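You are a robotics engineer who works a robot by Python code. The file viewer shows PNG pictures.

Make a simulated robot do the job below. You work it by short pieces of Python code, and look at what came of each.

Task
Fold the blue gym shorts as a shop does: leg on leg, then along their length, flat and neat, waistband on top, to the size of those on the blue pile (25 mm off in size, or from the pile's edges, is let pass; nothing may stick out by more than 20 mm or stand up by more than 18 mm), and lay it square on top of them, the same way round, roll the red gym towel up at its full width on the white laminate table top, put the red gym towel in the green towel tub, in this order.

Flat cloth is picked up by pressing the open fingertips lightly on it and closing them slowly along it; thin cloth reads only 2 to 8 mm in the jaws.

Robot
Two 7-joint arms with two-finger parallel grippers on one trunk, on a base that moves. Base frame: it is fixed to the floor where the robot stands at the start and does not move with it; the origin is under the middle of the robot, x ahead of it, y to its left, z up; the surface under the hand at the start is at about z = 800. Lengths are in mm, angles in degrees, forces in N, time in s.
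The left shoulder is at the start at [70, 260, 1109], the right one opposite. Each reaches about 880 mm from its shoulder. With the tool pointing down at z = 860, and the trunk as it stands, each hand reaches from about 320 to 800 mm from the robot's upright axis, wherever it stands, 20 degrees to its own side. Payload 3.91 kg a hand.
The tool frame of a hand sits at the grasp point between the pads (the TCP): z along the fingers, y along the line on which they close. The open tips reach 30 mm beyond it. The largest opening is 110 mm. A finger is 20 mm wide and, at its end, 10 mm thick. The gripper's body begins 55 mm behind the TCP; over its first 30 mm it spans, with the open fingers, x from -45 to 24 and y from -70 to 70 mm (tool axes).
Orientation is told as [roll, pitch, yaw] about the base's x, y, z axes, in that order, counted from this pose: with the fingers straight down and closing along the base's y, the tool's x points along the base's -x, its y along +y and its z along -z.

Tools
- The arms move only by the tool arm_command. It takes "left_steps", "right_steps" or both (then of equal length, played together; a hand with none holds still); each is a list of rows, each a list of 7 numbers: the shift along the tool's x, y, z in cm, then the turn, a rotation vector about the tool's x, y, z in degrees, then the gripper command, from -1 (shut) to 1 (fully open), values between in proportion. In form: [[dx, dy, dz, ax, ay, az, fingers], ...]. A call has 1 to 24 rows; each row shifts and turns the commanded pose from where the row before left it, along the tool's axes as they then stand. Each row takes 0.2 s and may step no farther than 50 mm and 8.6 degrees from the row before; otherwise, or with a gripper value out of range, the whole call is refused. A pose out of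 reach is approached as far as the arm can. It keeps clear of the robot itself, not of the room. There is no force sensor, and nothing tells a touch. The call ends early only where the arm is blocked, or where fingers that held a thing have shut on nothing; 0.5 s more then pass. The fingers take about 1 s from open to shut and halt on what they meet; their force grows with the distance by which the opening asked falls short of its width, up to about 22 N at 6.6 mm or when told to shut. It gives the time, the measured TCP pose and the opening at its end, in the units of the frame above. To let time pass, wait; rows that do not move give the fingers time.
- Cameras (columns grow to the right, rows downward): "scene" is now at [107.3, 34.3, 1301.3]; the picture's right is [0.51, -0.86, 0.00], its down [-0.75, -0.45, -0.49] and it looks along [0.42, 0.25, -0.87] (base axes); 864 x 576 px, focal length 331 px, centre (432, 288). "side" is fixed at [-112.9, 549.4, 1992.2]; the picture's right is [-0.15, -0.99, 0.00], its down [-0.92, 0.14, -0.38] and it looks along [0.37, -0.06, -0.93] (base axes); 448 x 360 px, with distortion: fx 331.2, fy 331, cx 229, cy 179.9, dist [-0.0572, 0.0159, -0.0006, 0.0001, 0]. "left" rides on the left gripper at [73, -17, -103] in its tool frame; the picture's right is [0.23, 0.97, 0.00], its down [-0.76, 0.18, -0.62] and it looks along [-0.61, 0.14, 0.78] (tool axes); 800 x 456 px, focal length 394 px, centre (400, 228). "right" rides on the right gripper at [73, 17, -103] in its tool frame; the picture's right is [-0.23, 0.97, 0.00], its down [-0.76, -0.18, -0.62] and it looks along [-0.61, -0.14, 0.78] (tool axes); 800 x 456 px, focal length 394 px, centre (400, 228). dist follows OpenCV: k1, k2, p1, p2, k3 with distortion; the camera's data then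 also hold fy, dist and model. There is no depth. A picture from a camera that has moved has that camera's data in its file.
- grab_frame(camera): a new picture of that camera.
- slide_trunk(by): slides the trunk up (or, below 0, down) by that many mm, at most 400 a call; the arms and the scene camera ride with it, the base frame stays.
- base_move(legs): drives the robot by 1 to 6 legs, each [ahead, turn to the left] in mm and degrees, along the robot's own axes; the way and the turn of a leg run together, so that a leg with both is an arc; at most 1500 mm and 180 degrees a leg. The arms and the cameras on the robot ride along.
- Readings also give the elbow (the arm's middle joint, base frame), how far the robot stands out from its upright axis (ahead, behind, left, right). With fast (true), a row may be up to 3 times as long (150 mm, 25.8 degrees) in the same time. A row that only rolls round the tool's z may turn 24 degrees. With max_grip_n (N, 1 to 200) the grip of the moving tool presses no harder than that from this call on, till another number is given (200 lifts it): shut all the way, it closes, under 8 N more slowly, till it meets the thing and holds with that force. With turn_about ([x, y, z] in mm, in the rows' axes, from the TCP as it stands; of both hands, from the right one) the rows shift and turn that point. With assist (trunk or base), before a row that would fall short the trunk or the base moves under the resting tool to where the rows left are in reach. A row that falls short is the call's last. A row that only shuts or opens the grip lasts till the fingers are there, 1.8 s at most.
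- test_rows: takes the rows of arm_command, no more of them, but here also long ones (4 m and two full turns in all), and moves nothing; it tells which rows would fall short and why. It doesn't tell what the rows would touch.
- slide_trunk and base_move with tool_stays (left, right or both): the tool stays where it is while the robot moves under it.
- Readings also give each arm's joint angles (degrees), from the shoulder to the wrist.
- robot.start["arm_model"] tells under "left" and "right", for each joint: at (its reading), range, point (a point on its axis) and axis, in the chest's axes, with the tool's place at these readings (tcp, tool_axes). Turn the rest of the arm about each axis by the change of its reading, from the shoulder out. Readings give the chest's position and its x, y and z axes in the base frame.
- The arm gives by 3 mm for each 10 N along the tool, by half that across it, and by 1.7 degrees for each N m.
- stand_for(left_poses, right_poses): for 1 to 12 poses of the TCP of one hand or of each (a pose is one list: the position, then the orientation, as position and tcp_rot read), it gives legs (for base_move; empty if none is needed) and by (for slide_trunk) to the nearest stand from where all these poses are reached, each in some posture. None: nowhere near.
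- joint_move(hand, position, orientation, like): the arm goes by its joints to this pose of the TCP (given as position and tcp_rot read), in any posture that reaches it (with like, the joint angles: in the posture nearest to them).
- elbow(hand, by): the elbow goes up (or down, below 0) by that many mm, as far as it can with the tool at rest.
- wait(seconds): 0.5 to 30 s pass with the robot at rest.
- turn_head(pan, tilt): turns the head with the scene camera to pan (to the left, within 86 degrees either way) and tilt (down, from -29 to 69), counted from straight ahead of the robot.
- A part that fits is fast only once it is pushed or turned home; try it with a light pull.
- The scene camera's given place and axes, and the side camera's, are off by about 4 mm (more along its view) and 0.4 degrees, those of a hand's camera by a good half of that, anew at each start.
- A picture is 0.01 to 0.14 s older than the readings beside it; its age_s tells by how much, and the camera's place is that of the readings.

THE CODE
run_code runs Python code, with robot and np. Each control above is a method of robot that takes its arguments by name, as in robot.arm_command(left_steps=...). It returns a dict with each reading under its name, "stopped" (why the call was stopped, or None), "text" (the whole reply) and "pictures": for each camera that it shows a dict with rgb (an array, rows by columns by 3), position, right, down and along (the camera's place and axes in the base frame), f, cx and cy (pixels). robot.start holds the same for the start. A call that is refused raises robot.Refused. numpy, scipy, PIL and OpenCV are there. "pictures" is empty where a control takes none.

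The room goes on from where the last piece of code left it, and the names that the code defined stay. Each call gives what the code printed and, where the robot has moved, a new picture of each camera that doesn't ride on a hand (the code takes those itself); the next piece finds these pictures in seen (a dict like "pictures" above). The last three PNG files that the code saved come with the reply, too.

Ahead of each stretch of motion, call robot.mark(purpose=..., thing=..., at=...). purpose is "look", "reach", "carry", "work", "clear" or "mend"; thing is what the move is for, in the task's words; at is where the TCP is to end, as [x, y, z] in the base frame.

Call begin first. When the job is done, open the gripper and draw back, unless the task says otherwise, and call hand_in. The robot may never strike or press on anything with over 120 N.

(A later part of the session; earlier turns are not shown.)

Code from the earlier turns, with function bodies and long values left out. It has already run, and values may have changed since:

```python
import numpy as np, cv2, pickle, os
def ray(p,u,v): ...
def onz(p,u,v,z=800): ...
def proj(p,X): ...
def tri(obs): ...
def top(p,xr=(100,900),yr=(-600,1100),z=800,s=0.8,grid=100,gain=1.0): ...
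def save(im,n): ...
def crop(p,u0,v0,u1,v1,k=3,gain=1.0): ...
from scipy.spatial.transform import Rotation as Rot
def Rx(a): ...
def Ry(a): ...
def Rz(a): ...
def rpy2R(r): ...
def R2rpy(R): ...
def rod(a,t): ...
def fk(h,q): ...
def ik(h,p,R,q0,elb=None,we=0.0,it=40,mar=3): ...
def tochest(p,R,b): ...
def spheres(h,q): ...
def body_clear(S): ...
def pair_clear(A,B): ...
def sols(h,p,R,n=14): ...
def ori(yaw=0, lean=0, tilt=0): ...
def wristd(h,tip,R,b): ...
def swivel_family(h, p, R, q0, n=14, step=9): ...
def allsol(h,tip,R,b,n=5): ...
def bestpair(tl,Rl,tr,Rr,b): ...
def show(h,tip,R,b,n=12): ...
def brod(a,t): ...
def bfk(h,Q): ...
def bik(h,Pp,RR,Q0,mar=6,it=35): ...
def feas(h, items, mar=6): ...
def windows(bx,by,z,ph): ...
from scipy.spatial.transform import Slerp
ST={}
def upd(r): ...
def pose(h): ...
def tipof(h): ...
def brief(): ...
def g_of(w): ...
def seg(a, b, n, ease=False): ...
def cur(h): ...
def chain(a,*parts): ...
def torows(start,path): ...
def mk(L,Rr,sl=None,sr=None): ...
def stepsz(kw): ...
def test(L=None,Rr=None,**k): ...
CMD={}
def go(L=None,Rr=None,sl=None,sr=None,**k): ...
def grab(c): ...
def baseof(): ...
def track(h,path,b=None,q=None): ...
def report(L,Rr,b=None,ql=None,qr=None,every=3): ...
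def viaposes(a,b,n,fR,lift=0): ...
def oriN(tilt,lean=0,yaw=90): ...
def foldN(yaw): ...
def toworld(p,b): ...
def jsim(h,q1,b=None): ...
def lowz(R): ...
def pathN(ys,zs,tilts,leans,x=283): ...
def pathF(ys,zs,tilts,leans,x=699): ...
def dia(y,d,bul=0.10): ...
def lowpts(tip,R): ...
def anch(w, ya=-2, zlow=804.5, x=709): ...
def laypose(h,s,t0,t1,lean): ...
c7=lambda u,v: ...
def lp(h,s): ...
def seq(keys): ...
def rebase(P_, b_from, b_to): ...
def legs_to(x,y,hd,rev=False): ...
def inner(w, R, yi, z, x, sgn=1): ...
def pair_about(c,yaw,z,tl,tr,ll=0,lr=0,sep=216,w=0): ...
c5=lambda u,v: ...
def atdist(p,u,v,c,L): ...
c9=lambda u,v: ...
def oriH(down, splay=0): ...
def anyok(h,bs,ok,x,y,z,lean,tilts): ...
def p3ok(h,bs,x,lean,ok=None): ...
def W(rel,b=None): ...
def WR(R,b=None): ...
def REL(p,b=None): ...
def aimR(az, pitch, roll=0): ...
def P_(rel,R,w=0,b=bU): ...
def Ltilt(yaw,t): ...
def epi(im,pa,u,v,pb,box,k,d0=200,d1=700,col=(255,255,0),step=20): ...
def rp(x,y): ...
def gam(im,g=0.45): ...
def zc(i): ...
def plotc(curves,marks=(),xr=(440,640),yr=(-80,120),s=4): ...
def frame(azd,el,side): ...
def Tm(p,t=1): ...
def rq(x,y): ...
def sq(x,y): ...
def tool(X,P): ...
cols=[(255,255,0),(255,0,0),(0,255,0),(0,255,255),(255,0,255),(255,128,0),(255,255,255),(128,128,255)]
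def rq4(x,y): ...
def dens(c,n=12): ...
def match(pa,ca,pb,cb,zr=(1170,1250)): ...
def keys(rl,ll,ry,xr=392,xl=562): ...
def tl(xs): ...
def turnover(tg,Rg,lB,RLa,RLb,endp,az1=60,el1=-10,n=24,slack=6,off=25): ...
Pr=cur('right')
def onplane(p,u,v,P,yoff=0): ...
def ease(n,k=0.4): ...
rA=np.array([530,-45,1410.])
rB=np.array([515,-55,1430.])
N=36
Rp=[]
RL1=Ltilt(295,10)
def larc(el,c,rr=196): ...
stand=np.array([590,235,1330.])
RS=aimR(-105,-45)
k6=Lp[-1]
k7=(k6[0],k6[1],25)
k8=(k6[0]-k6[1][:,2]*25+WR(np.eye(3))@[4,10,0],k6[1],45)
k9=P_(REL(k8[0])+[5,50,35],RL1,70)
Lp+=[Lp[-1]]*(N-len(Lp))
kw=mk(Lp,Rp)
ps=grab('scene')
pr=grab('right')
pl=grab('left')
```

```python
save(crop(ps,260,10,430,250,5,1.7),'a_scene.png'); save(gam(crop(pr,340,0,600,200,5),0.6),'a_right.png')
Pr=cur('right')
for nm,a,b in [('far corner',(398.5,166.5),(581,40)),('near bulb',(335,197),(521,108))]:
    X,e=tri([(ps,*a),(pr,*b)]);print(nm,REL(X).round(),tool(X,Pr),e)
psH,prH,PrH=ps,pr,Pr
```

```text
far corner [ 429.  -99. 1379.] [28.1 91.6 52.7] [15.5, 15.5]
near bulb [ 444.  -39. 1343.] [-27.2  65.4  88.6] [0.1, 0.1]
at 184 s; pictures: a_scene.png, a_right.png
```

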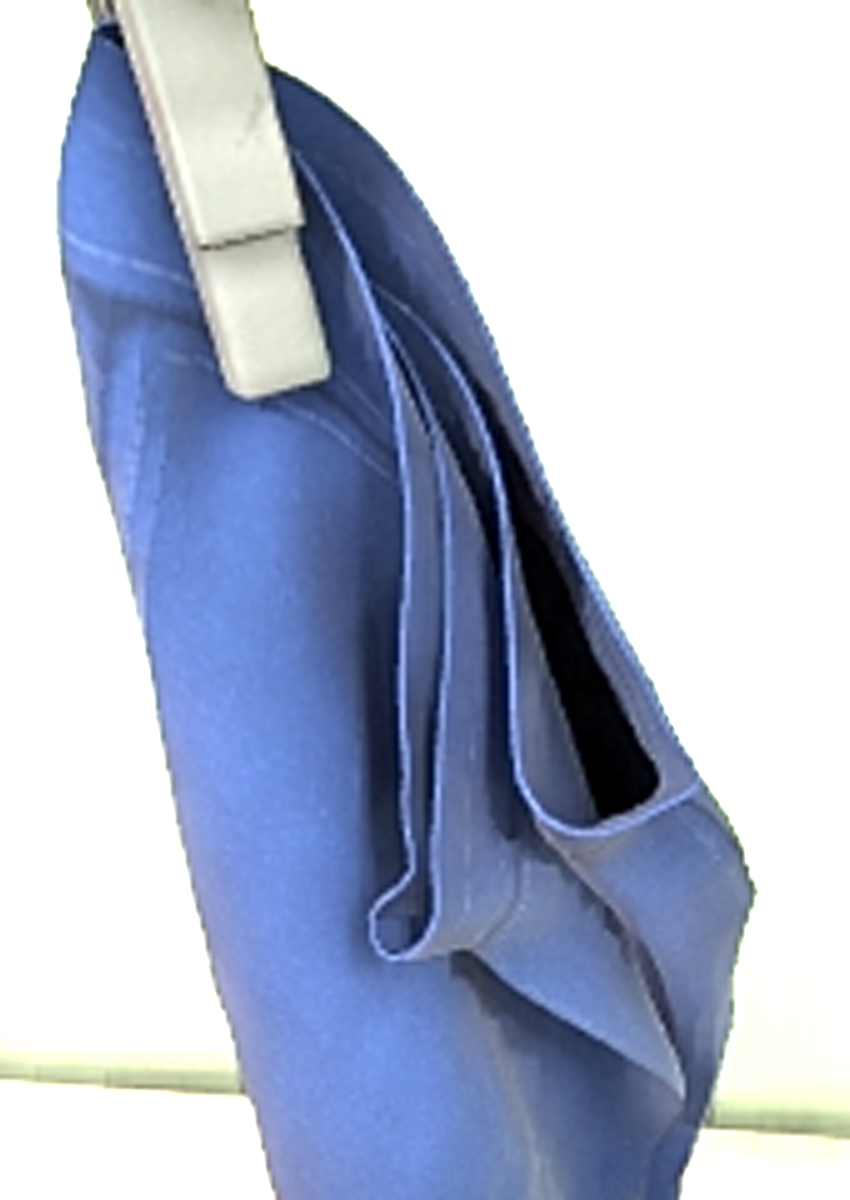

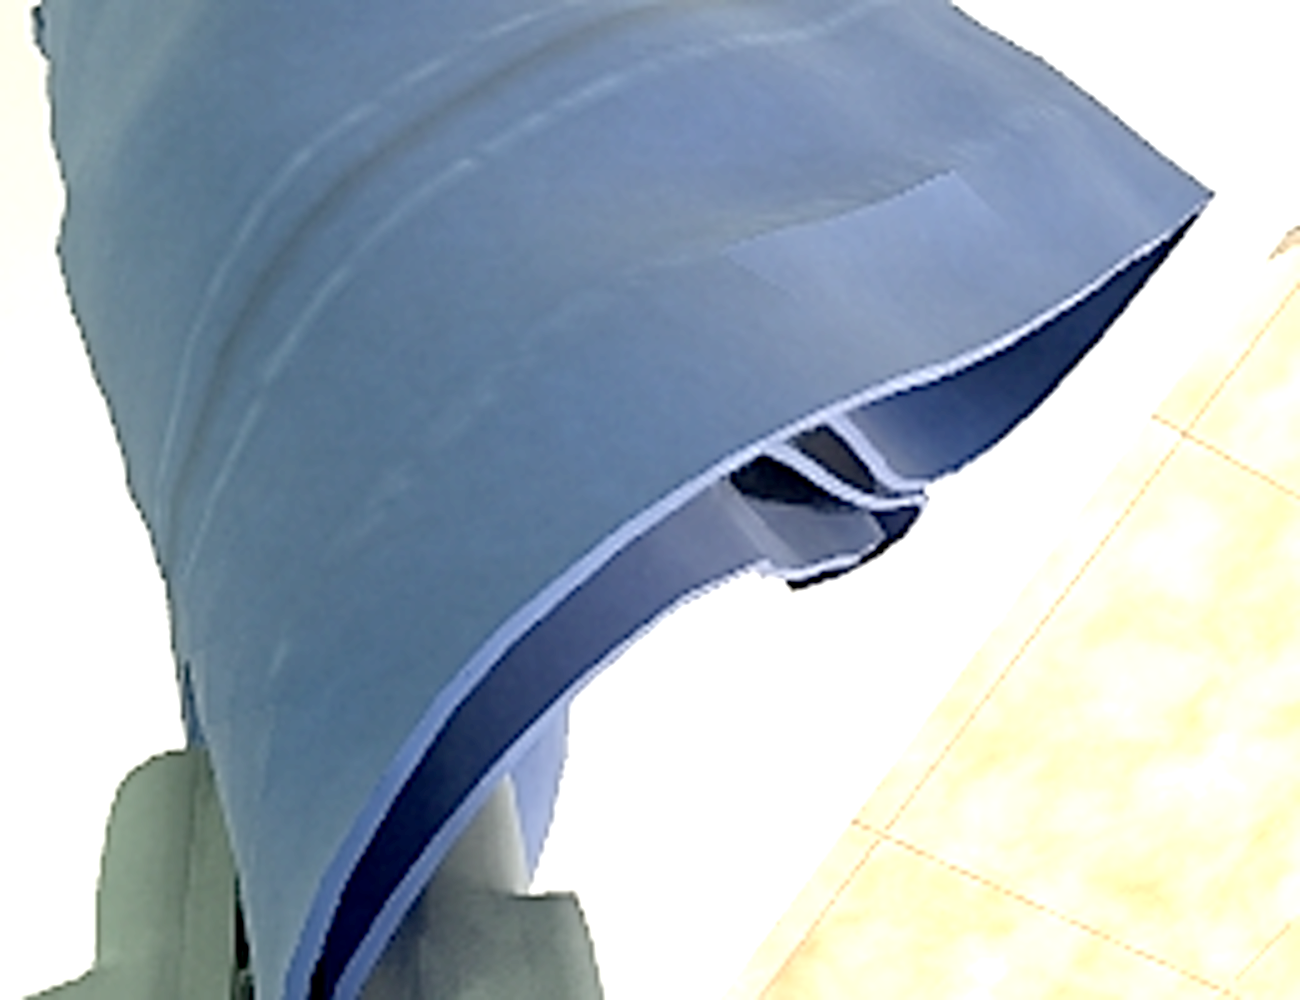

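```python
ps=grab('scene'); pr=grab('right'); pl=grab('left')
save(crop(ps,260,10,430,250,5,1.7),'a_scene.png')
box=(340,0,620,200);k=4
im=gam(crop(pr,*box,k),0.6)
for (u,v),c in zip([(399.5,167),(377,177),(338,201),(334,194),(364,166),(360,110),(341,110)],cols): epi(im,ps,u,v,pr,box,k,col=c,d0=300,d1=560,step=10)
save(im,'a_right.png')
print(REL(ps['position']),REL(pr['position']))
```

```text
[ 116.64812779  -27.46842337 1597.6       ] [ 511.3560062  -130.22877916 1563.6       ]
at 188 s; pictures: a_scene.png, a_right.png
```

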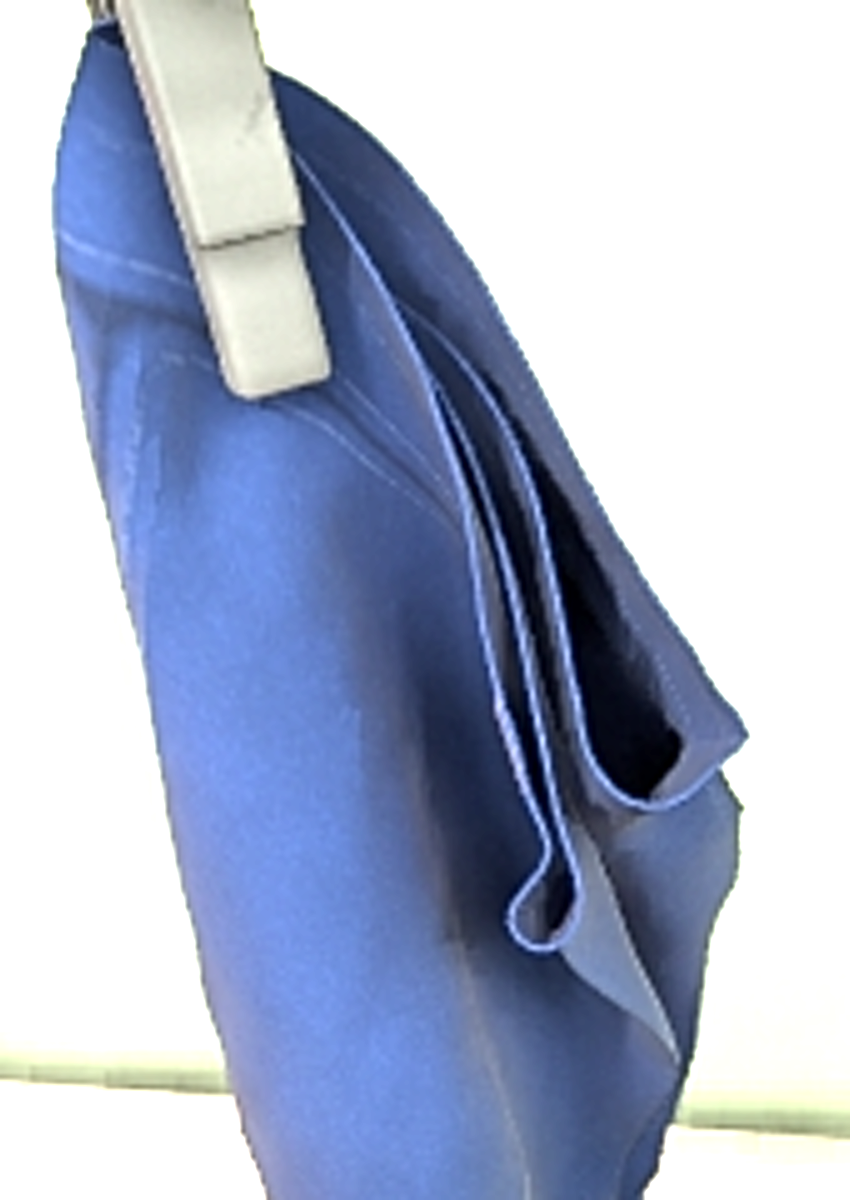

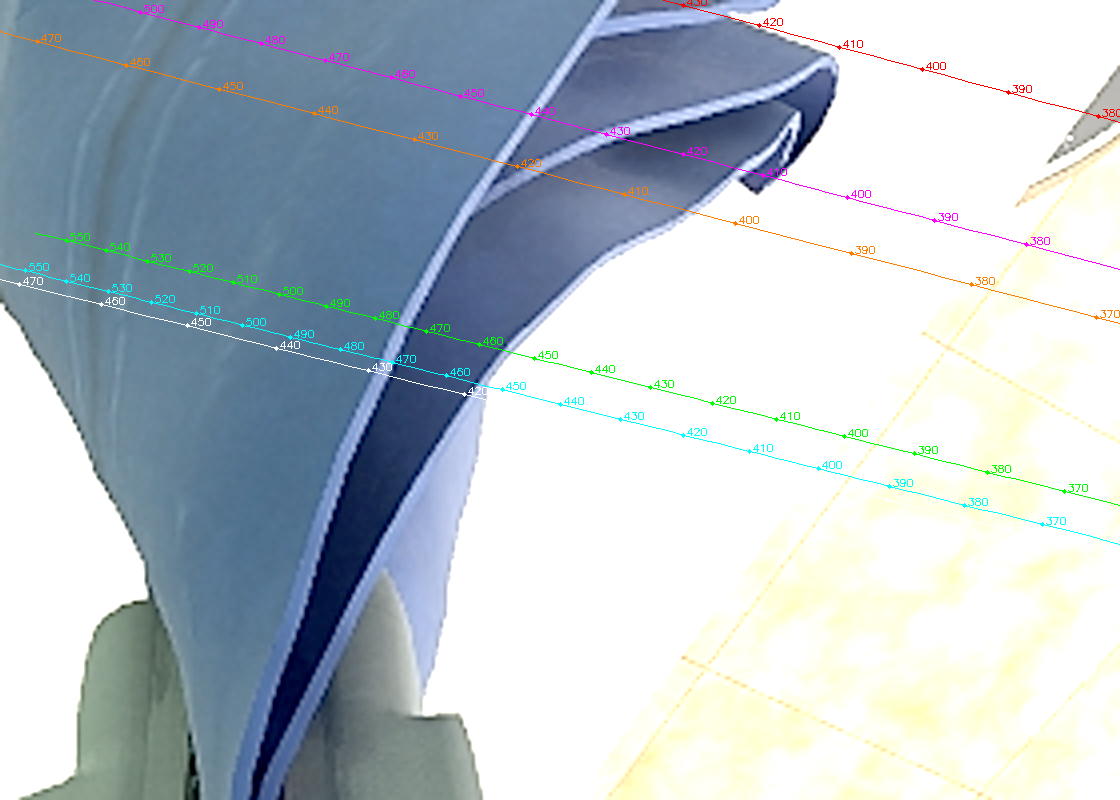

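```python
prev=ps
for i in range(6):
    ps=grab('scene'); d=np.abs(ps['rgb'][10:250,260:430].astype(int)-prev['rgb'][10:250,260:430].astype(int)).max(2); print((d>40).sum()); prev=ps
pr=grab('right'); pl=grab('left')
save(crop(ps,260,10,430,250,5,1.7),'a_scene.png')
box=(340,0,620,200);k=4
im=gam(crop(pr,*box,k),0.6)
save(im,'a_right.png')
```

```text
1169
0
0
0
0
0
at 192 s; pictures: a_scene.png, a_right.png
```

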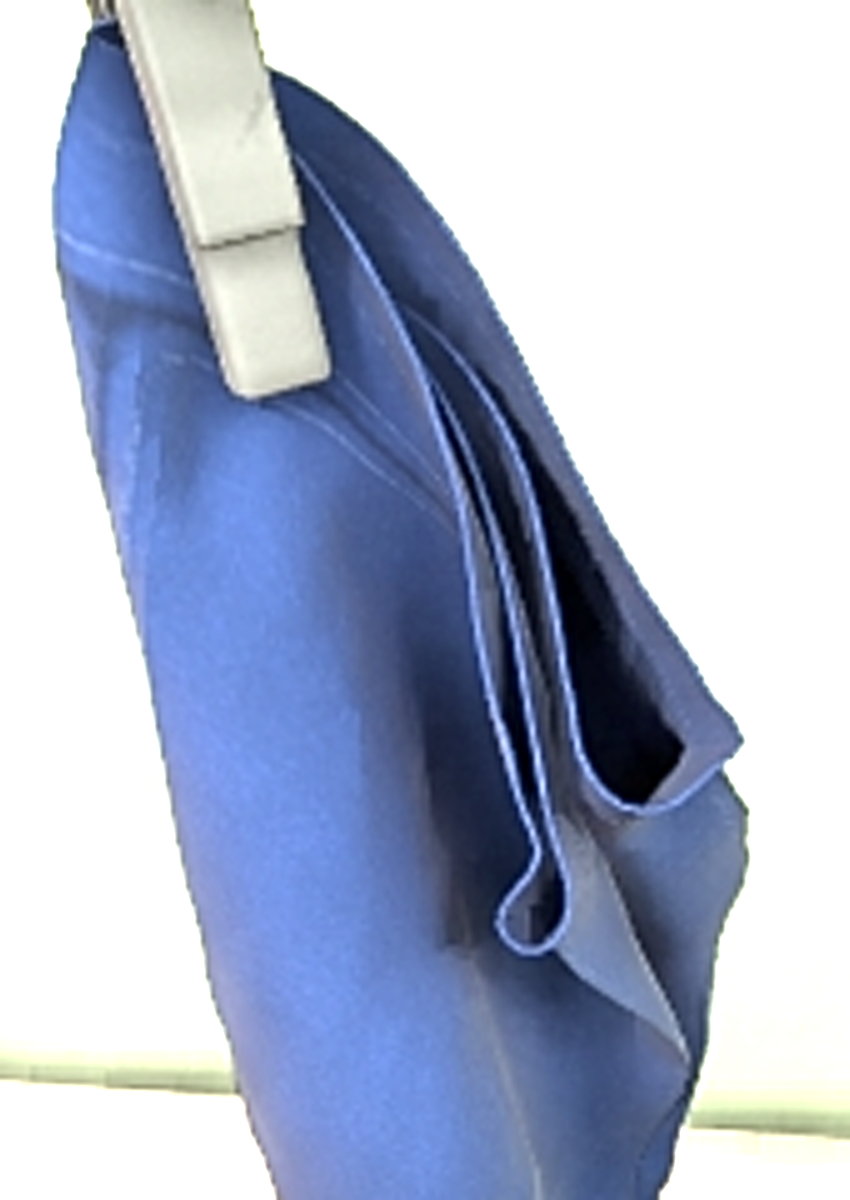

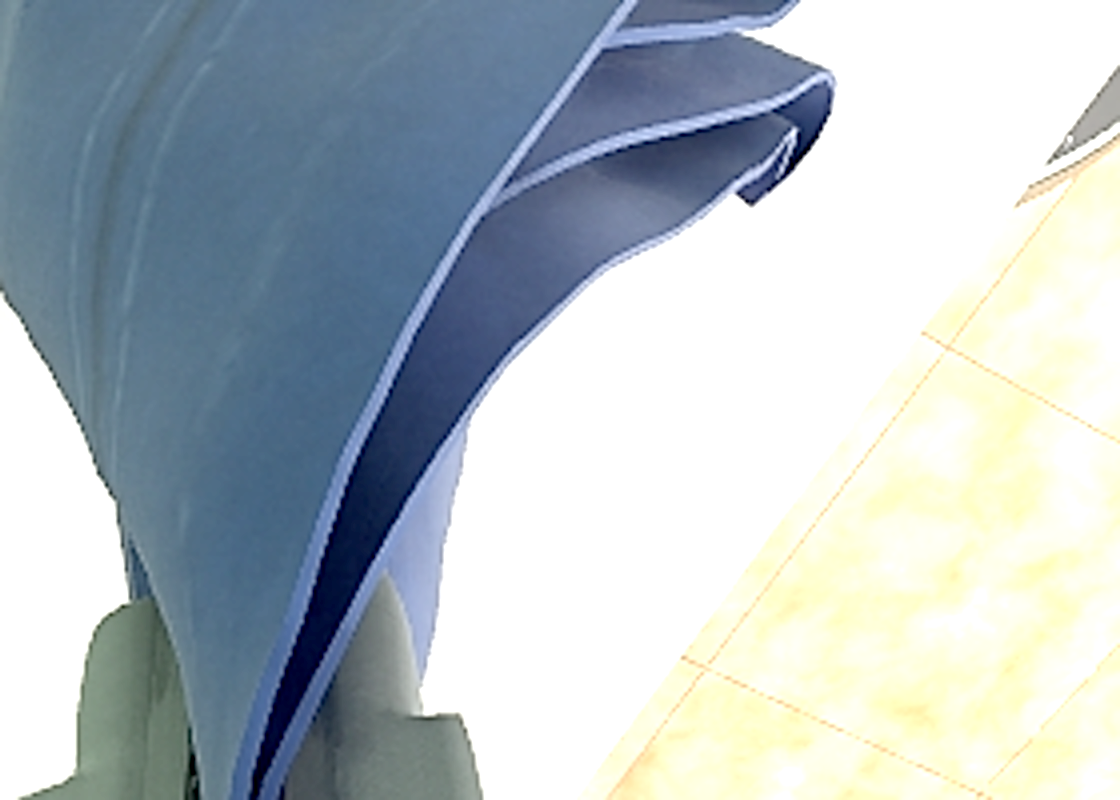

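```python
def s5(l): return [(260+x/5,10+y/5) for x,y in l]
def r4(l): return [(340+x/4,y/4) for x,y in l]
E1s=s5([(300,158),(350,225),(400,320),(440,420),(465,520),(480,640),(500,740),(525,810),(540,850),(515,890),(498,920),(510,945),(535,952)])
E2s=s5([(440,390),(480,490),(515,610),(535,720),(550,820),(568,890),(560,935),(535,952)])
E3s=s5([(405,312),(450,350),(500,420),(535,520),(555,640),(575,750),(600,795),(640,812),(690,795),(742,745)])
E4s=s5([(270,68),(350,118),(420,200),(490,310),(560,440),(630,570),(690,670),(742,742)])
E1r=r4([(275,790),(320,690),(385,560),(470,415),(520,350),(600,270),(680,230),(740,185),(790,135),(785,165),(752,200)])
E2r=r4([(495,205),(580,158),(660,130),(760,108),(825,75),(830,110),(800,160),(752,200)])
E3r=r4([(608,42),(700,30),(770,18),(795,0)])
E4r=r4([(240,790),(290,640),(345,465),(420,315),(480,205),(560,100),(630,0)])
def match2(pa,ca,pb,cb,dr=(330,520)):
    cb=dens(cb);out=[]
    for u,v in ca:
        o,d=ray(pa,u,v);ds=np.arange(dr[0],dr[1],0.25);X=o+ds[:,None]*d;uv=proj(pb,X)
        D=np.linalg.norm(uv[:,None]-cb[None],axis=2).min(1)
        i=D.argmin(); out.append((X[i],D[i]))
    return out
Pr=cur('right')
for nm,a,b in [('E1',E1s,E1r),('E2',E2s,E2r),('E3',E3s,E3r),('E4',E4s,E4r)]:
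    print(nm,[(tool(X,Pr).round().astype(int).tolist(),round(D)) for X,D in match2(ps,a,pr,b)])
```

```text
E1 [([15, 7, -41], 0), ([20, 14, -30], 1), ([23, 22, -15], 1), ([24, 30, 1], 1), ([23, 39, 18], 0), ([18, 48, 39], 0), ([14, 58, 57], 0), ([14, 67, 70], 0), ([14, 72, 78], 0), ([7, 69, 88], 0), ([2, 66, 96], 0), ([1, 73, 99], 0), ([6, 78, 100], 0)]
E2 [([28, 25, -2], 33), ([30, 30, 17], 3), ([23, 57, 30], 0), ([20, 66, 50], 0), ([19, 68, 74], 0), ([17, 77, 87], 0), ([11, 82, 95], 0), ([5, 79, 99], 0)]
E3 [([23, 26, -18], 107), ([30, 30, -11], 74), ([36, 36, 2], 37), ([38, 41, 21], 12), ([36, 46, 46], 0), ([31, 61, 64], 0), ([31, 71, 70], 2), ([38, 76, 75], 26), ([50, 79, 73], 61), ([64, 81, 64], 107)]
E4 [([15, 2, -54], 25), ([26, 9, -46], 0), ([34, 16, -33], 2), ([41, 27, -15], 1), ([46, 41, 6], 1), ([54, 52, 32], 46), ([62, 61, 54], 85), ([71, 69, 72], 119)]
at 192 s; pictures: none, as the robot has not moved
```

```python
def unit(v): v=np.array(v,float);return v/np.linalg.norm(v)
def Lgrasp(nrm,wd,lam,flip=False):
    nrm=unit(nrm);wd=unit(np.array(wd)-nrm*(np.array(wd)@nrm));dn=np.cross(nrm,wd)
    if dn[1]*wd[1]>0: dn=-dn
    z=np.cos(np.radians(lam))*dn+np.sin(np.radians(lam))*wd
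    x=np.cos(np.radians(lam))*wd-np.sin(np.radians(lam))*dn
    return np.c_[x,np.cross(z,x),z],wd,dn
GL,wd,dn=Lgrasp((0.87,-0.05,-0.49),(0.05,0.55,0.83),15);print(GL.round(2),wd.round(2),dn.round(2))
gt=np.array([35,67,66.])+32*dn
b0=baseof();print(b0)
for rel in [(430,-60,1430),(400,-120,1400),(450,-120,1400),(380,-40,1400),(480,-20,1400)]:
    line=''
    for psi in range(280,341,10):
        RR=aimR(psi,-90);tp=np.array(rel)+RR@gt;RL=RR@GL
        okL=feas('left',[(W(tp),WR(RL),b0),(W(tp-60*RL[:,2]),WR(RL),b0)]);okR=feas('right',[(W(rel),WR(RR),b0)])
        line+=' %d:%d%d%d'%(psi,okL[0],okL[1],okR[0])
    print(rel,line)
# mirrored curl
M=np.diag([1,-1,1.]);GM=M@GL@M
for rel in [(515,-55,1430),(480,-80,1420),(560,-80,1420)]:
    line=''
    for psi in range(140,261,15):
        RR=aimR(psi,-90);tp=np.array(rel)+RR@(M@gt);RL=RR@GM
        okL=feas('left',[(W(tp),WR(RL),b0),(W(tp-60*RL[:,2]),WR(RL),b0)]);okR=feas('right',[(W(rel),WR(RR),b0)])
        line+=' %d:%d%d%d'%(psi,okL[0],okL[1],okR[0])
    print('M',rel,line)
```

```text
[[ 0.35 -0.87  0.35]
 [ 0.77  0.05 -0.64]
 [ 0.54  0.49  0.69]] [0.43 0.58 0.7 ] [ 0.25 -0.81  0.52]
(3.4, -404.4, 27.6, 1398.6)
(430, -60, 1430)  280:001 290:101 300:001 310:111 320:111 330:111 340:111
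(400, -120, 1400)  280:001 290:001 300:001 310:101 320:111 330:111 340:111
(450, -120, 1400)  280:001 290:001 300:001 310:011 320:111 330:111 340:111
(380, -40, 1400)  280:001 290:011 300:111 310:111 320:111 330:111 340:111
(480, -20, 1400)  280:001 290:001 300:101 310:001 320:111 330:111 340:111
M (515, -55, 1430)  140:111 155:111 170:111 185:111 200:111 215:111 230:111 245:011 260:001
M (480, -80, 1420)  140:111 155:111 170:111 185:111 200:111 215:111 230:111 245:001 260:001
M (560, -80, 1420)  140:111 155:111 170:111 185:111 200:111 215:111 230:111 245:001 260:001
at 192 s; pictures: none, as the robot has not moved
```

```python
o,d=ray(ps,375,360)
for z in (830,860,890,920,950): print(z,REL(o+d*(z-o[2])/d[2]).round())
r0=REL(tipof('right'))
def plan(rel,psi,N=30,back=75):
    rel=np.array(rel,float)
    s=ease(N,0.25)
    Rp=[P_(r0+(rel-r0)*t,aimR(101+(psi-101)*t,-90),0) for t in s]
    RR=aimR(psi,-90);tp=rel+RR@gt;RL=RR@GL
    pre=P_(tp-back*RL[:,2],RL,105);fin=P_(tp,RL,105)
    mid=P_(REL(pre[0])+[40,90,10],Slerp([0,1],Rot.from_matrix([Rz(-27.6)@cur('left')[1],RL]))(0.6).as_matrix(),100)
    Lp=[cur('left')]*0+seg(cur('left'),mid,N-12)+seg(mid,pre,12)
    return Lp,Rp,pre,fin
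for rel,psi in [((430,-70,1420),322),((410,-90,1400),325)]:
    Lp,Rp,pre,fin=plan(rel,psi);print(rel,psi,REL(fin[0]).round())
    ql,qr=report(Lp,Rp,every=5)
    ql,qr=report(seg(pre,fin,4),[Rp[-1]]*4,ql=ql,qr=qr,every=4)
    al=45;r2=np.array([450,-30,1400.]);l2=r2+145*np.array([np.cos(np.radians(al)),np.sin(np.radians(al)),0])
    ql,qr=report(seg(fin,P_(l2,aimR(al+180,-105),0),18),seg(Rp[-1],P_(r2,aimR(al+180,-127),0),18),ql=ql,qr=qr,every=3)
```

```text
830 [467. -19. 830.]
860 [453. -19. 860.]
890 [440. -20. 890.]
920 [426. -20. 920.]
950 [412. -20. 950.]
(430, -70, 1420) 322 [ 421.  -11. 1337.]
0 [136, 13, -126, 84, -64, 40, 91] 0 [147, -3, -129, 78, -63, 64, 60] 0 pair 114 body 58 21
5 [136, 13, -126, 82, -63, 51, 83] 0 [148, -1, -127, 82, -62, 62, 30] 0 pair 97 body 58 25
10 [137, 12, -127, 79, -61, 62, 76] 0 [149, 1, -125, 87, -61, 61, -6] 0 pair 97 body 56 30
15 [136, 10, -130, 77, -59, 73, 69] 0 [150, 3, -122, 91, -61, 59, -44] 0 pair 85 body 52 34
20 [135, 7, -131, 74, -53, 83, 67] 0 [150, 5, -120, 95, -61, 58, -81] 0 pair 56 body 46 39
25 [131, 4, -131, 72, -40, 90, 73] 0 [150, 7, -118, 98, -61, 56, -115] 0 pair 74 body 42 43
29 [127, 3, -129, 70, -26, 95, 82] 0 [150, 8, -116, 101, -61, 56, -139] 0 pair 47 body 41 45
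0 [126, 4, -127, 74, -26, 91, 84] 0 [150, 8, -116, 101, -62, 56, -139] 0 pair 43 body 44 45
3 [123, 7, -120, 84, -31, 79, 85] 0 [150, 8, -116, 101, -62, 56, -139] 0 pair 43 body 51 45
0 [126, 5, -122, 83, -33, 80, 81] 0 [149, 10, -114, 101, -61, 54, -132] 0 pair 43 body 46 49
3 [132, 0, -129, 80, -38, 81, 69] 0 [145, 15, -110, 104, -59, 49, -113] 0 pair 46 body 31 60
6 [137, -5, -133, 77, -48, 79, 55] 0 [142, 20, -105, 109, -57, 42, -93] 0 pair 53 body 19 71
9 [140, -8, -134, 75, -59, 74, 42] 0 [139, 24, -101, 114, -55, 34, -74] 0 pair 48 body 11 79
12 [142, -9, -133, 75, -65, 66, 34] 0 [138, 26, -98, 119, -55, 24, -55] 0 pair 44 body 8 83
15 [144, -8, -131, 77, -67, 56, 31] 0 [137, 26, -96, 124, -55, 15, -35] 0 pair 44 body 9 84
17 [145, -7, -130, 80, -67, 49, 31] 0 [138, 25, -96, 127, -56, 9, -21] 0 pair 43 body 11 81
(410, -90, 1400) 325 [ 398.  -32. 1317.]
0 [136, 13, -126, 84, -64, 40, 92] 0 [147, -3, -129, 78, -63, 64, 60] 0 pair 114 body 58 21
5 [136, 14, -124, 85, -62, 49, 87] 0 [148, 0, -126, 84, -62, 61, 30] 0 pair 95 body 60 27
10 [136, 15, -123, 85, -60, 57, 83] 0 [149, 3, -123, 90, -61, 58, -5] 0 pair 92 body 61 34
15 [135, 15, -122, 85, -57, 65, 80] 0 [149, 6, -120, 96, -61, 56, -43] 0 pair 83 body 61 41
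20 [132, 13, -121, 83, -53, 72, 78] 0 [149, 9, -117, 101, -61, 54, -80] 0 pair 53 body 58 47
25 [128, 9, -120, 80, -46, 79, 78] 0 [149, 11, -115, 106, -61, 52, -114] 0 pair 72 body 51 52
29 [125, 5, -120, 76, -39, 85, 79] 0 [149, 13, -113, 109, -61, 51, -137] 0 pair 47 body 47 55
0 [123, 7, -117, 80, -39, 81, 81] 0 [149, 13, -113, 109, -61, 51, -137] 0 pair 43 body 50 56
3 [118, 9, -110, 89, -40, 70, 86] 0 [149, 13, -113, 109, -62, 51, -137] 0 pair 43 body 57 56
0 [121, 7, -113, 88, -41, 71, 83] 0 [148, 14, -111, 109, -61, 50, -131] 0 pair 43 body 52 59
3 [129, 2, -121, 84, -44, 73, 72] 0 [144, 19, -108, 111, -59, 46, -112] 0 pair 46 body 37 68
6 [135, -2, -127, 81, -49, 74, 61] 0 [141, 23, -104, 113, -57, 40, -93] 0 pair 53 body 24 76
9 [139, -6, -130, 79, -57, 71, 48] 0 [139, 26, -100, 117, -55, 32, -74] 0 pair 55 body 14 83
12 [142, -8, -131, 77, -63, 64, 38] 0 [137, 27, -98, 121, -55, 24, -55] 0 pair 48 body 10 86
15 [144, -8, -131, 78, -66, 56, 33] 0 [137, 27, -96, 125, -55, 15, -35] 0 pair 44 body 9 85
17 [145, -7, -130, 80, -67, 49, 31] 0 [138, 25, -96, 127, -56, 9, -21] 0 pair 43 body 11 81
at 192 s; pictures: none, as the robot has not moved
```

```python
rel=np.array([425,-75,1430.]);psi=324;N=32
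s=ease(N,0.3)
Rp=[P_(r0+(rel-r0)*t,aimR(101+(psi-101)*t,-90),0) for t in s]
RR=aimR(psi,-90);tp=rel+RR@gt;RL=RR@GL
pre=P_(tp-125*RL[:,2],RL,105)
a=cur('left')
sl=Slerp([0,1],Rot.from_matrix([a[1],pre[1]]))
Lp=[(a[0]+(pre[0]-a[0])*t**2.2+WR(np.eye(3))@np.array([25,20,0])*np.sin(np.pi*t),sl(t).as_matrix(),70+35*min(1,2*t)) for t in s]
report(Lp,Rp,every=4)
robot.mark(purpose='reach',thing='blue gym shorts: ends of the waistband',at=[float(x) for x in W(tp-30*RL[:,2])])
r=go(Lp[:16],Rp[:16]); r=go(Lp[16:],Rp[16:],sl=Lp[15],sr=Rp[15])
def settle(box=(0,576,0,864),n=12):
    prev=grab('scene')
    for i in range(n):
        p=grab('scene'); d=(np.abs(p['rgb'].astype(int)-prev['rgb'].astype(int)).max(2)>40).sum(); prev=p
        if d<3: break
    return p
```

```text
0 [136, 13, -127, 83, -64, 40, 90] 0 [147, -3, -129, 78, -63, 64, 60] 0 pair 119 body 58 20
4 [134, 13, -129, 76, -65, 47, 80] 0 [148, -2, -128, 81, -62, 63, 39] 0 pair 127 body 58 24
8 [132, 10, -133, 66, -66, 59, 68] 0 [149, 0, -126, 84, -62, 62, 13] 0 pair 146 body 53 27
12 [130, 4, -142, 56, -68, 75, 54] 0 [150, 1, -124, 88, -61, 61, -15] 0 pair 172 body 44 31
16 [130, 2, -145, 55, -63, 86, 52] 16 [150, 3, -123, 91, -61, 60, -45] 0 pair 134 body 40 35
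20 [132, 7, -145, 64, -25, 89, 83] 18 [151, 5, -121, 94, -61, 59, -74] 0 pair 115 body 49 39
24 [129, 6, -144, 60, -5, 98, 99] 0 [151, 6, -119, 97, -62, 58, -102] 0 pair 127 body 48 42
28 [126, 7, -134, 61, 11, 101, 117] 0 [152, 7, -117, 99, -62, 57, -126] 0 pair 98 body 52 45
31 [124, 7, -128, 61, 11, 103, 120] 0 [152, 8, -116, 101, -62, 57, -141] 0 pair 70 body 51 47
left tip - aim [ 0.4  1.7 -2.3]
right tip - aim [ 1.5 -1.   0.2]
t 197.0 stopped None base [3.4, -404.4, 27.6] chest z 1398.8
  left tip [ 466.8    8.2 1374. ] rot [-13.3, -15.4, -57.8] w 105.8 q [131.0, 3.9, -146.3, 58.0, -55.4, 80.8, 60.7]
  right tip [ 451.  -245.  1430.8] rot [-0.1, 0.0, -119.8] w 5.8 q [152.5, 1.6, -128.0, 91.3, -53.1, 61.7, -33.9]
left tip - aim [ 32.  156.2 -57.4]
right tip - aim [30.6 24.7  0.9]
t 198.0 stopped None base [3.4, -404.4, 27.6] chest z 1398.9
  left tip [ 465.2    1.4 1375.7] rot [-14.6, -16.7, -59.1] w 105.8 q [130.8, 3.6, -146.6, 57.7, -54.3, 83.0, 59.9]
  right tip [ 445.4 -249.3 1430.9] rot [0.0, 0.0, -103.7] w 5.8 q [152.3, 2.7, -125.8, 92.5, -55.4, 60.7, -50.1]
at 198 s; pictures: scene, side
```

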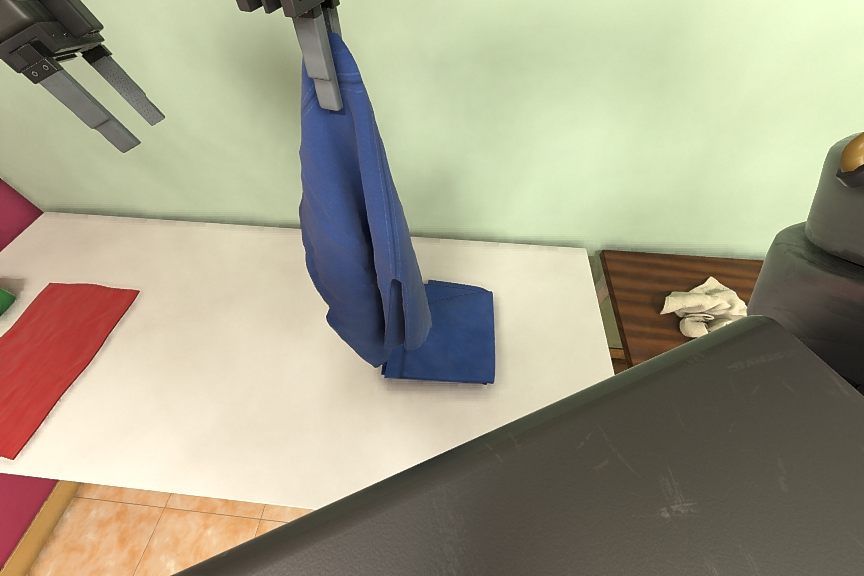

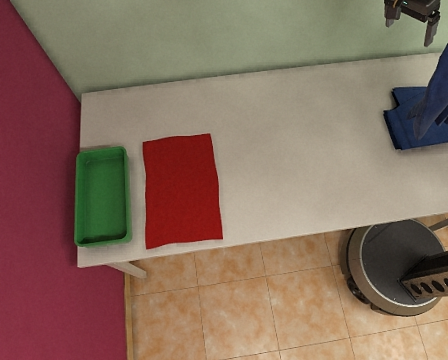

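```python
ps=settle(); pr=grab('right'); pl=grab('left')
save(crop(ps,150,0,500,400,2,1.5),'a_scene.png'); save(gam(pr['rgb'],0.6),'a_right.png'); save(gam(crop(pl,100,0,700,330,2),0.6),'a_left.png')
```

```text
at 202 s; pictures: a_scene.png, a_right.png, a_left.png
```

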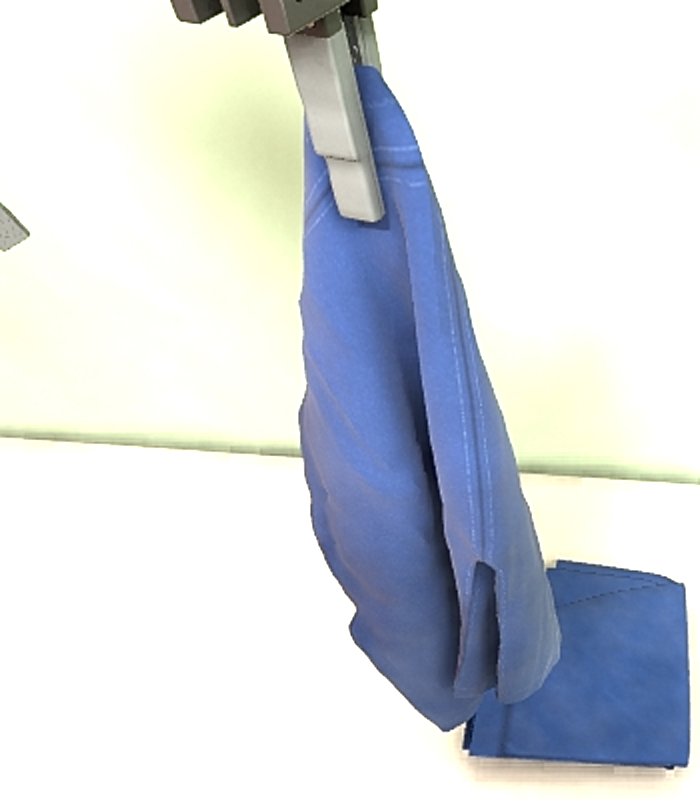

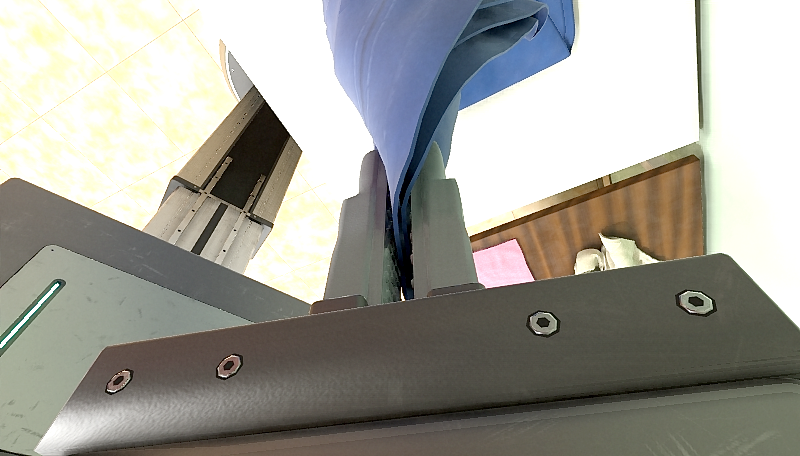

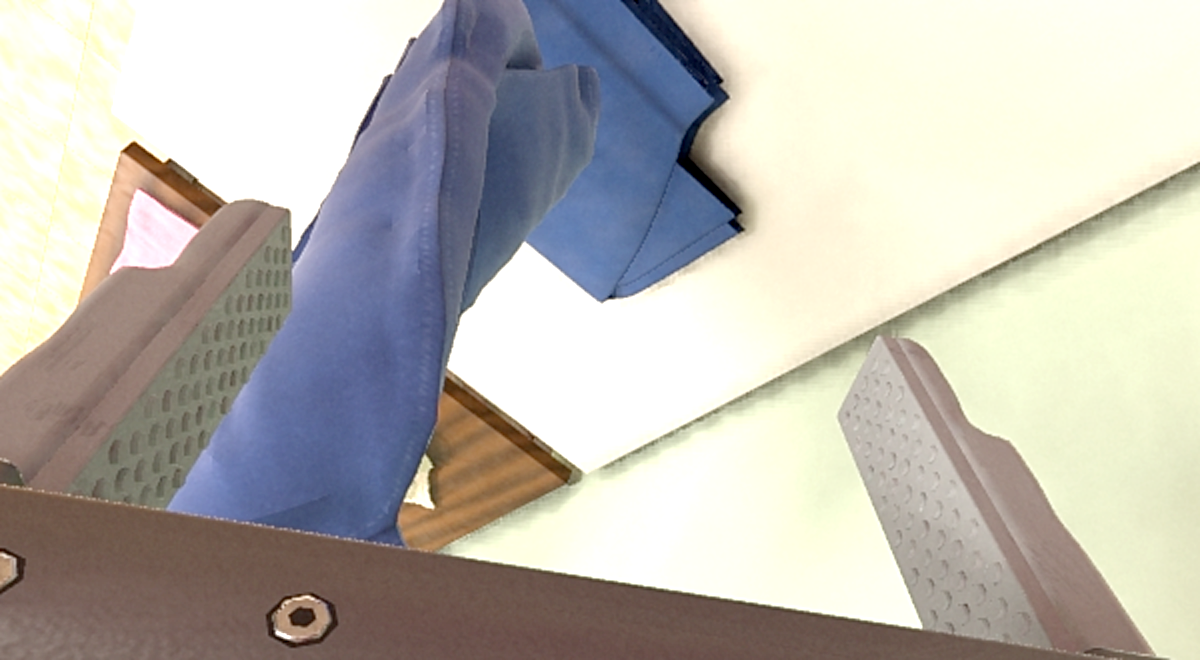

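```python
print(REL(tipof('left')).round(),REL(pre[0]).round(),REL(tipof('right')).round())
N=16;s=ease(N,0.3)
r0=REL(tipof('right'));y0=ST['right_tcp_rot'][2]-27.6+360;print(y0)
Rp=[P_(r0+(rel-r0)*t,aimR(y0+(psi-y0)*t,-90),0) for t in s]
a=cur('left');sl=Slerp([0,1],Rot.from_matrix([a[1],pre[1]]))
Lp=[(a[0]+(pre[0]-a[0])*t**0.9,sl(t**1.4).as_matrix(),105) for t in s]
report(Lp,Rp,every=2);test(Lp,Rp)
# clearance of the left fingertips from the axis of the right hand
for l,rr in list(zip(Lp,Rp))[::3]:
    print([tool(l[0]+l[1][:,1]*k,rr).round().tolist() for k in(-55,55)])
```

```text
[ 597.  146. 1376.] [ 497.   22. 1433.] [ 464.  -67. 1431.]
228.7
0 [131, 3, -145, 58, -58, 83, 58] 0 [151, 4, -123, 93, -60, 60, -56] 0 pair 131 body 41 37
2 [132, 3, -143, 60, -58, 84, 59] 0 [151, 4, -121, 93, -62, 59, -67] 0 pair 114 body 40 38
4 [133, 3, -142, 62, -52, 86, 64] 0 [151, 5, -120, 95, -62, 59, -78] 0 pair 103 body 39 40
6 [134, 3, -141, 63, -45, 89, 70] 0 [151, 6, -120, 96, -62, 58, -91] 0 pair 99 body 38 41
8 [134, 3, -140, 64, -36, 92, 76] 0 [151, 6, -119, 97, -62, 58, -103] 0 pair 102 body 39 43
10 [132, 4, -138, 64, -26, 95, 84] 0 [151, 7, -118, 98, -62, 58, -116] 0 pair 101 body 40 44
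12 [130, 4, -135, 63, -16, 98, 93] 0 [152, 8, -117, 99, -62, 57, -127] 0 pair 86 body 42 45
14 [128, 5, -131, 62, -8, 101, 101] 0 [152, 8, -116, 100, -62, 57, -137] 0 pair 74 body 45 47
15 [126, 5, -129, 61, -4, 102, 105] 0 [152, 8, -116, 101, -62, 57, -141] 0 pair 70 body 46 47
left_steps 16 max mm 11.1 max deg 2.8
right_steps 16 max mm 2.8 max deg 6.8
every row is in reach
[[211.0, -63.0, 38.0], [273.0, 24.0, 65.0]]
[[197.0, -5.0, 25.0], [226.0, 97.0, 56.0]]
[[168.0, 51.0, 10.0], [151.0, 153.0, 47.0]]
[[126.0, 91.0, -6.0], [66.0, 172.0, 38.0]]
[[82.0, 112.0, -20.0], [-6.0, 155.0, 30.0]]
[[47.0, 118.0, -30.0], [-49.0, 123.0, 24.0]]
at 204 s; pictures: scene, side
```

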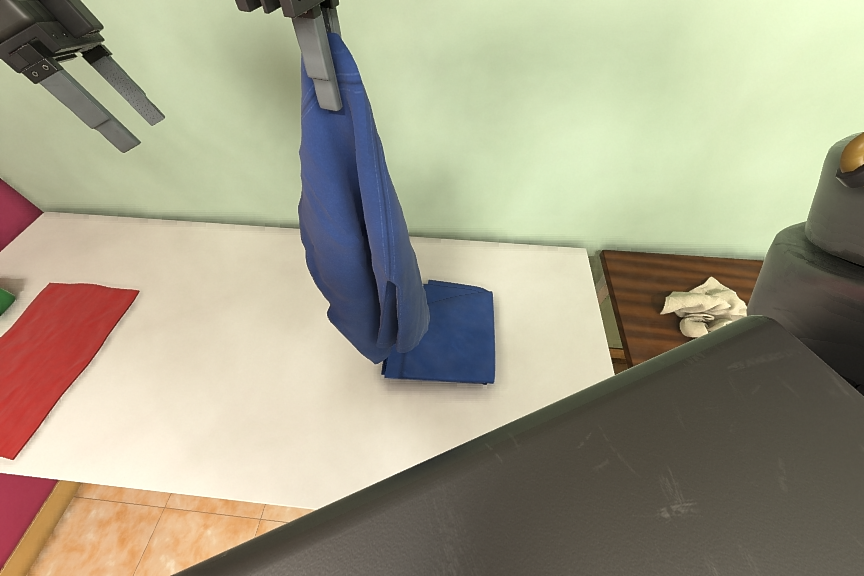

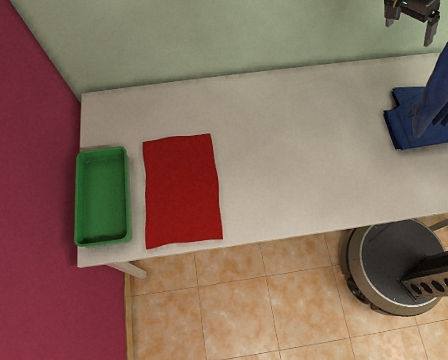

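```python
r=go(Lp,Rp)
robot.wait(seconds=2)
ps=settle(); pr=grab('right'); pl=grab('left')
save(crop(ps,150,0,500,400,2,1.5),'a_scene.png'); save(gam(pr['rgb'],0.6),'a_right.png'); save(gam(crop(pl,100,0,700,330,2),0.6),'a_left.png')
```

```text
left tip - aim [0.4 0.1 0.1]
right tip - aim [ 1.  -0.1 -0.4]
t 208.0 stopped None base [3.4, -404.4, 27.6] chest z 1398.0
  left tip [ 433.6 -154.7 1433.1] rot [-35.3, -32.4, -74.3] w 105.8 q [129.4, -1.4, -135.5, 57.5, -33.2, 106.5, 73.1]
  right tip [ 415.7 -274.  1429.6] rot [-0.1, 0.1, -8.7] w 5.9 q [155.1, 6.8, -122.1, 101.3, -53.4, 59.0, -138.4]
at 212 s; pictures: scene, side, a_scene.png, a_right.png, a_left.png
```

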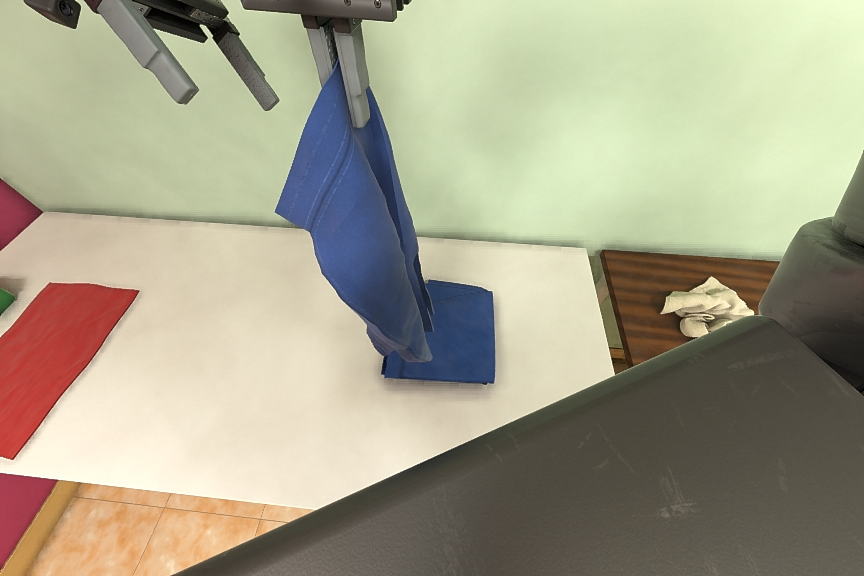

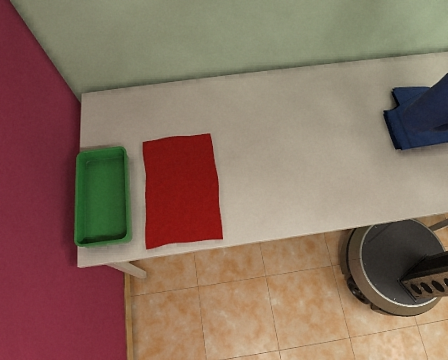

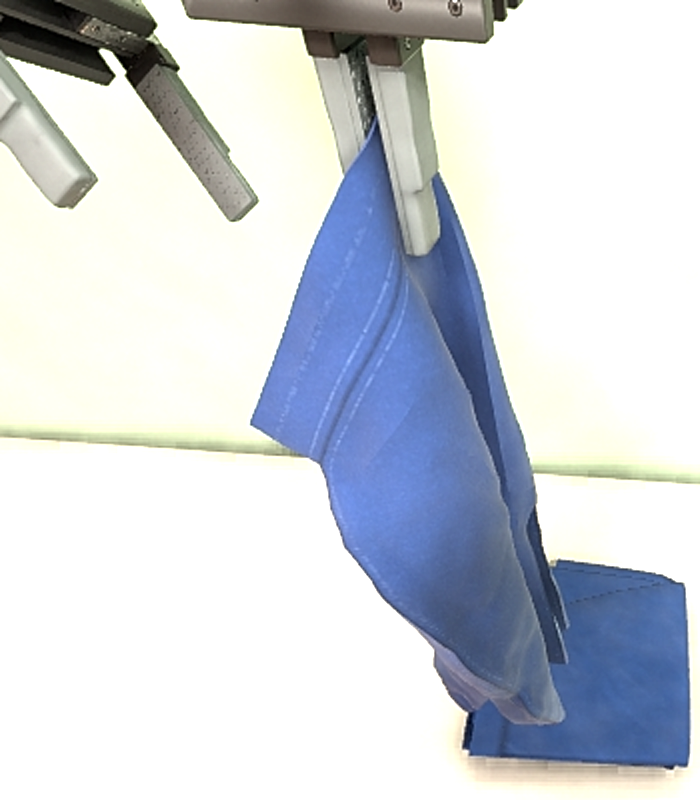

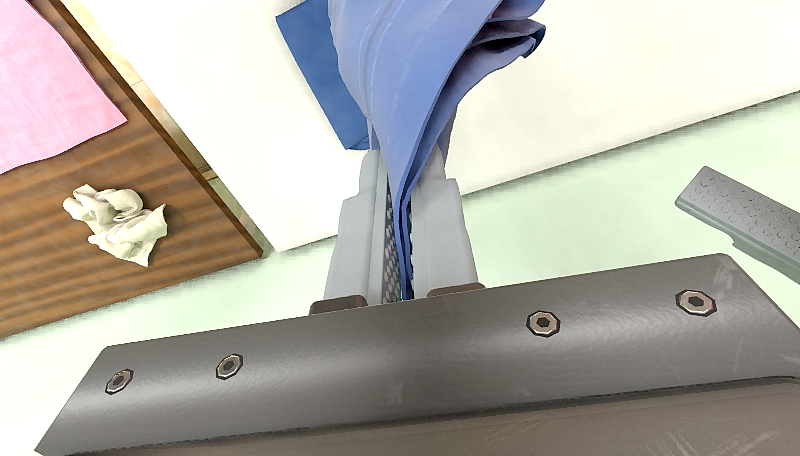

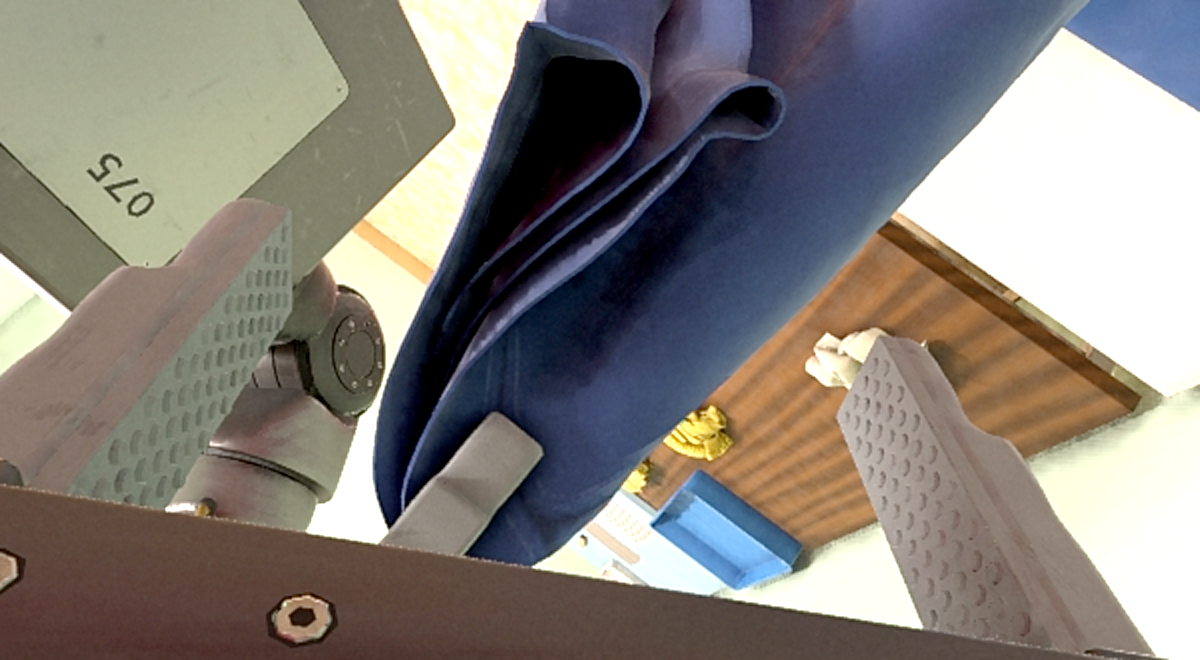

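```python
save(gam(crop(pl,260,0,520,280,4),0.55),'a_left.png'); save(gam(crop(pr,380,0,580,220,4),0.7),'a_right.png'); save(crop(ps,260,40,400,260,4,1.6),'a_scene.png')
```

```text
at 212 s; pictures: a_left.png, a_right.png, a_scene.png
```

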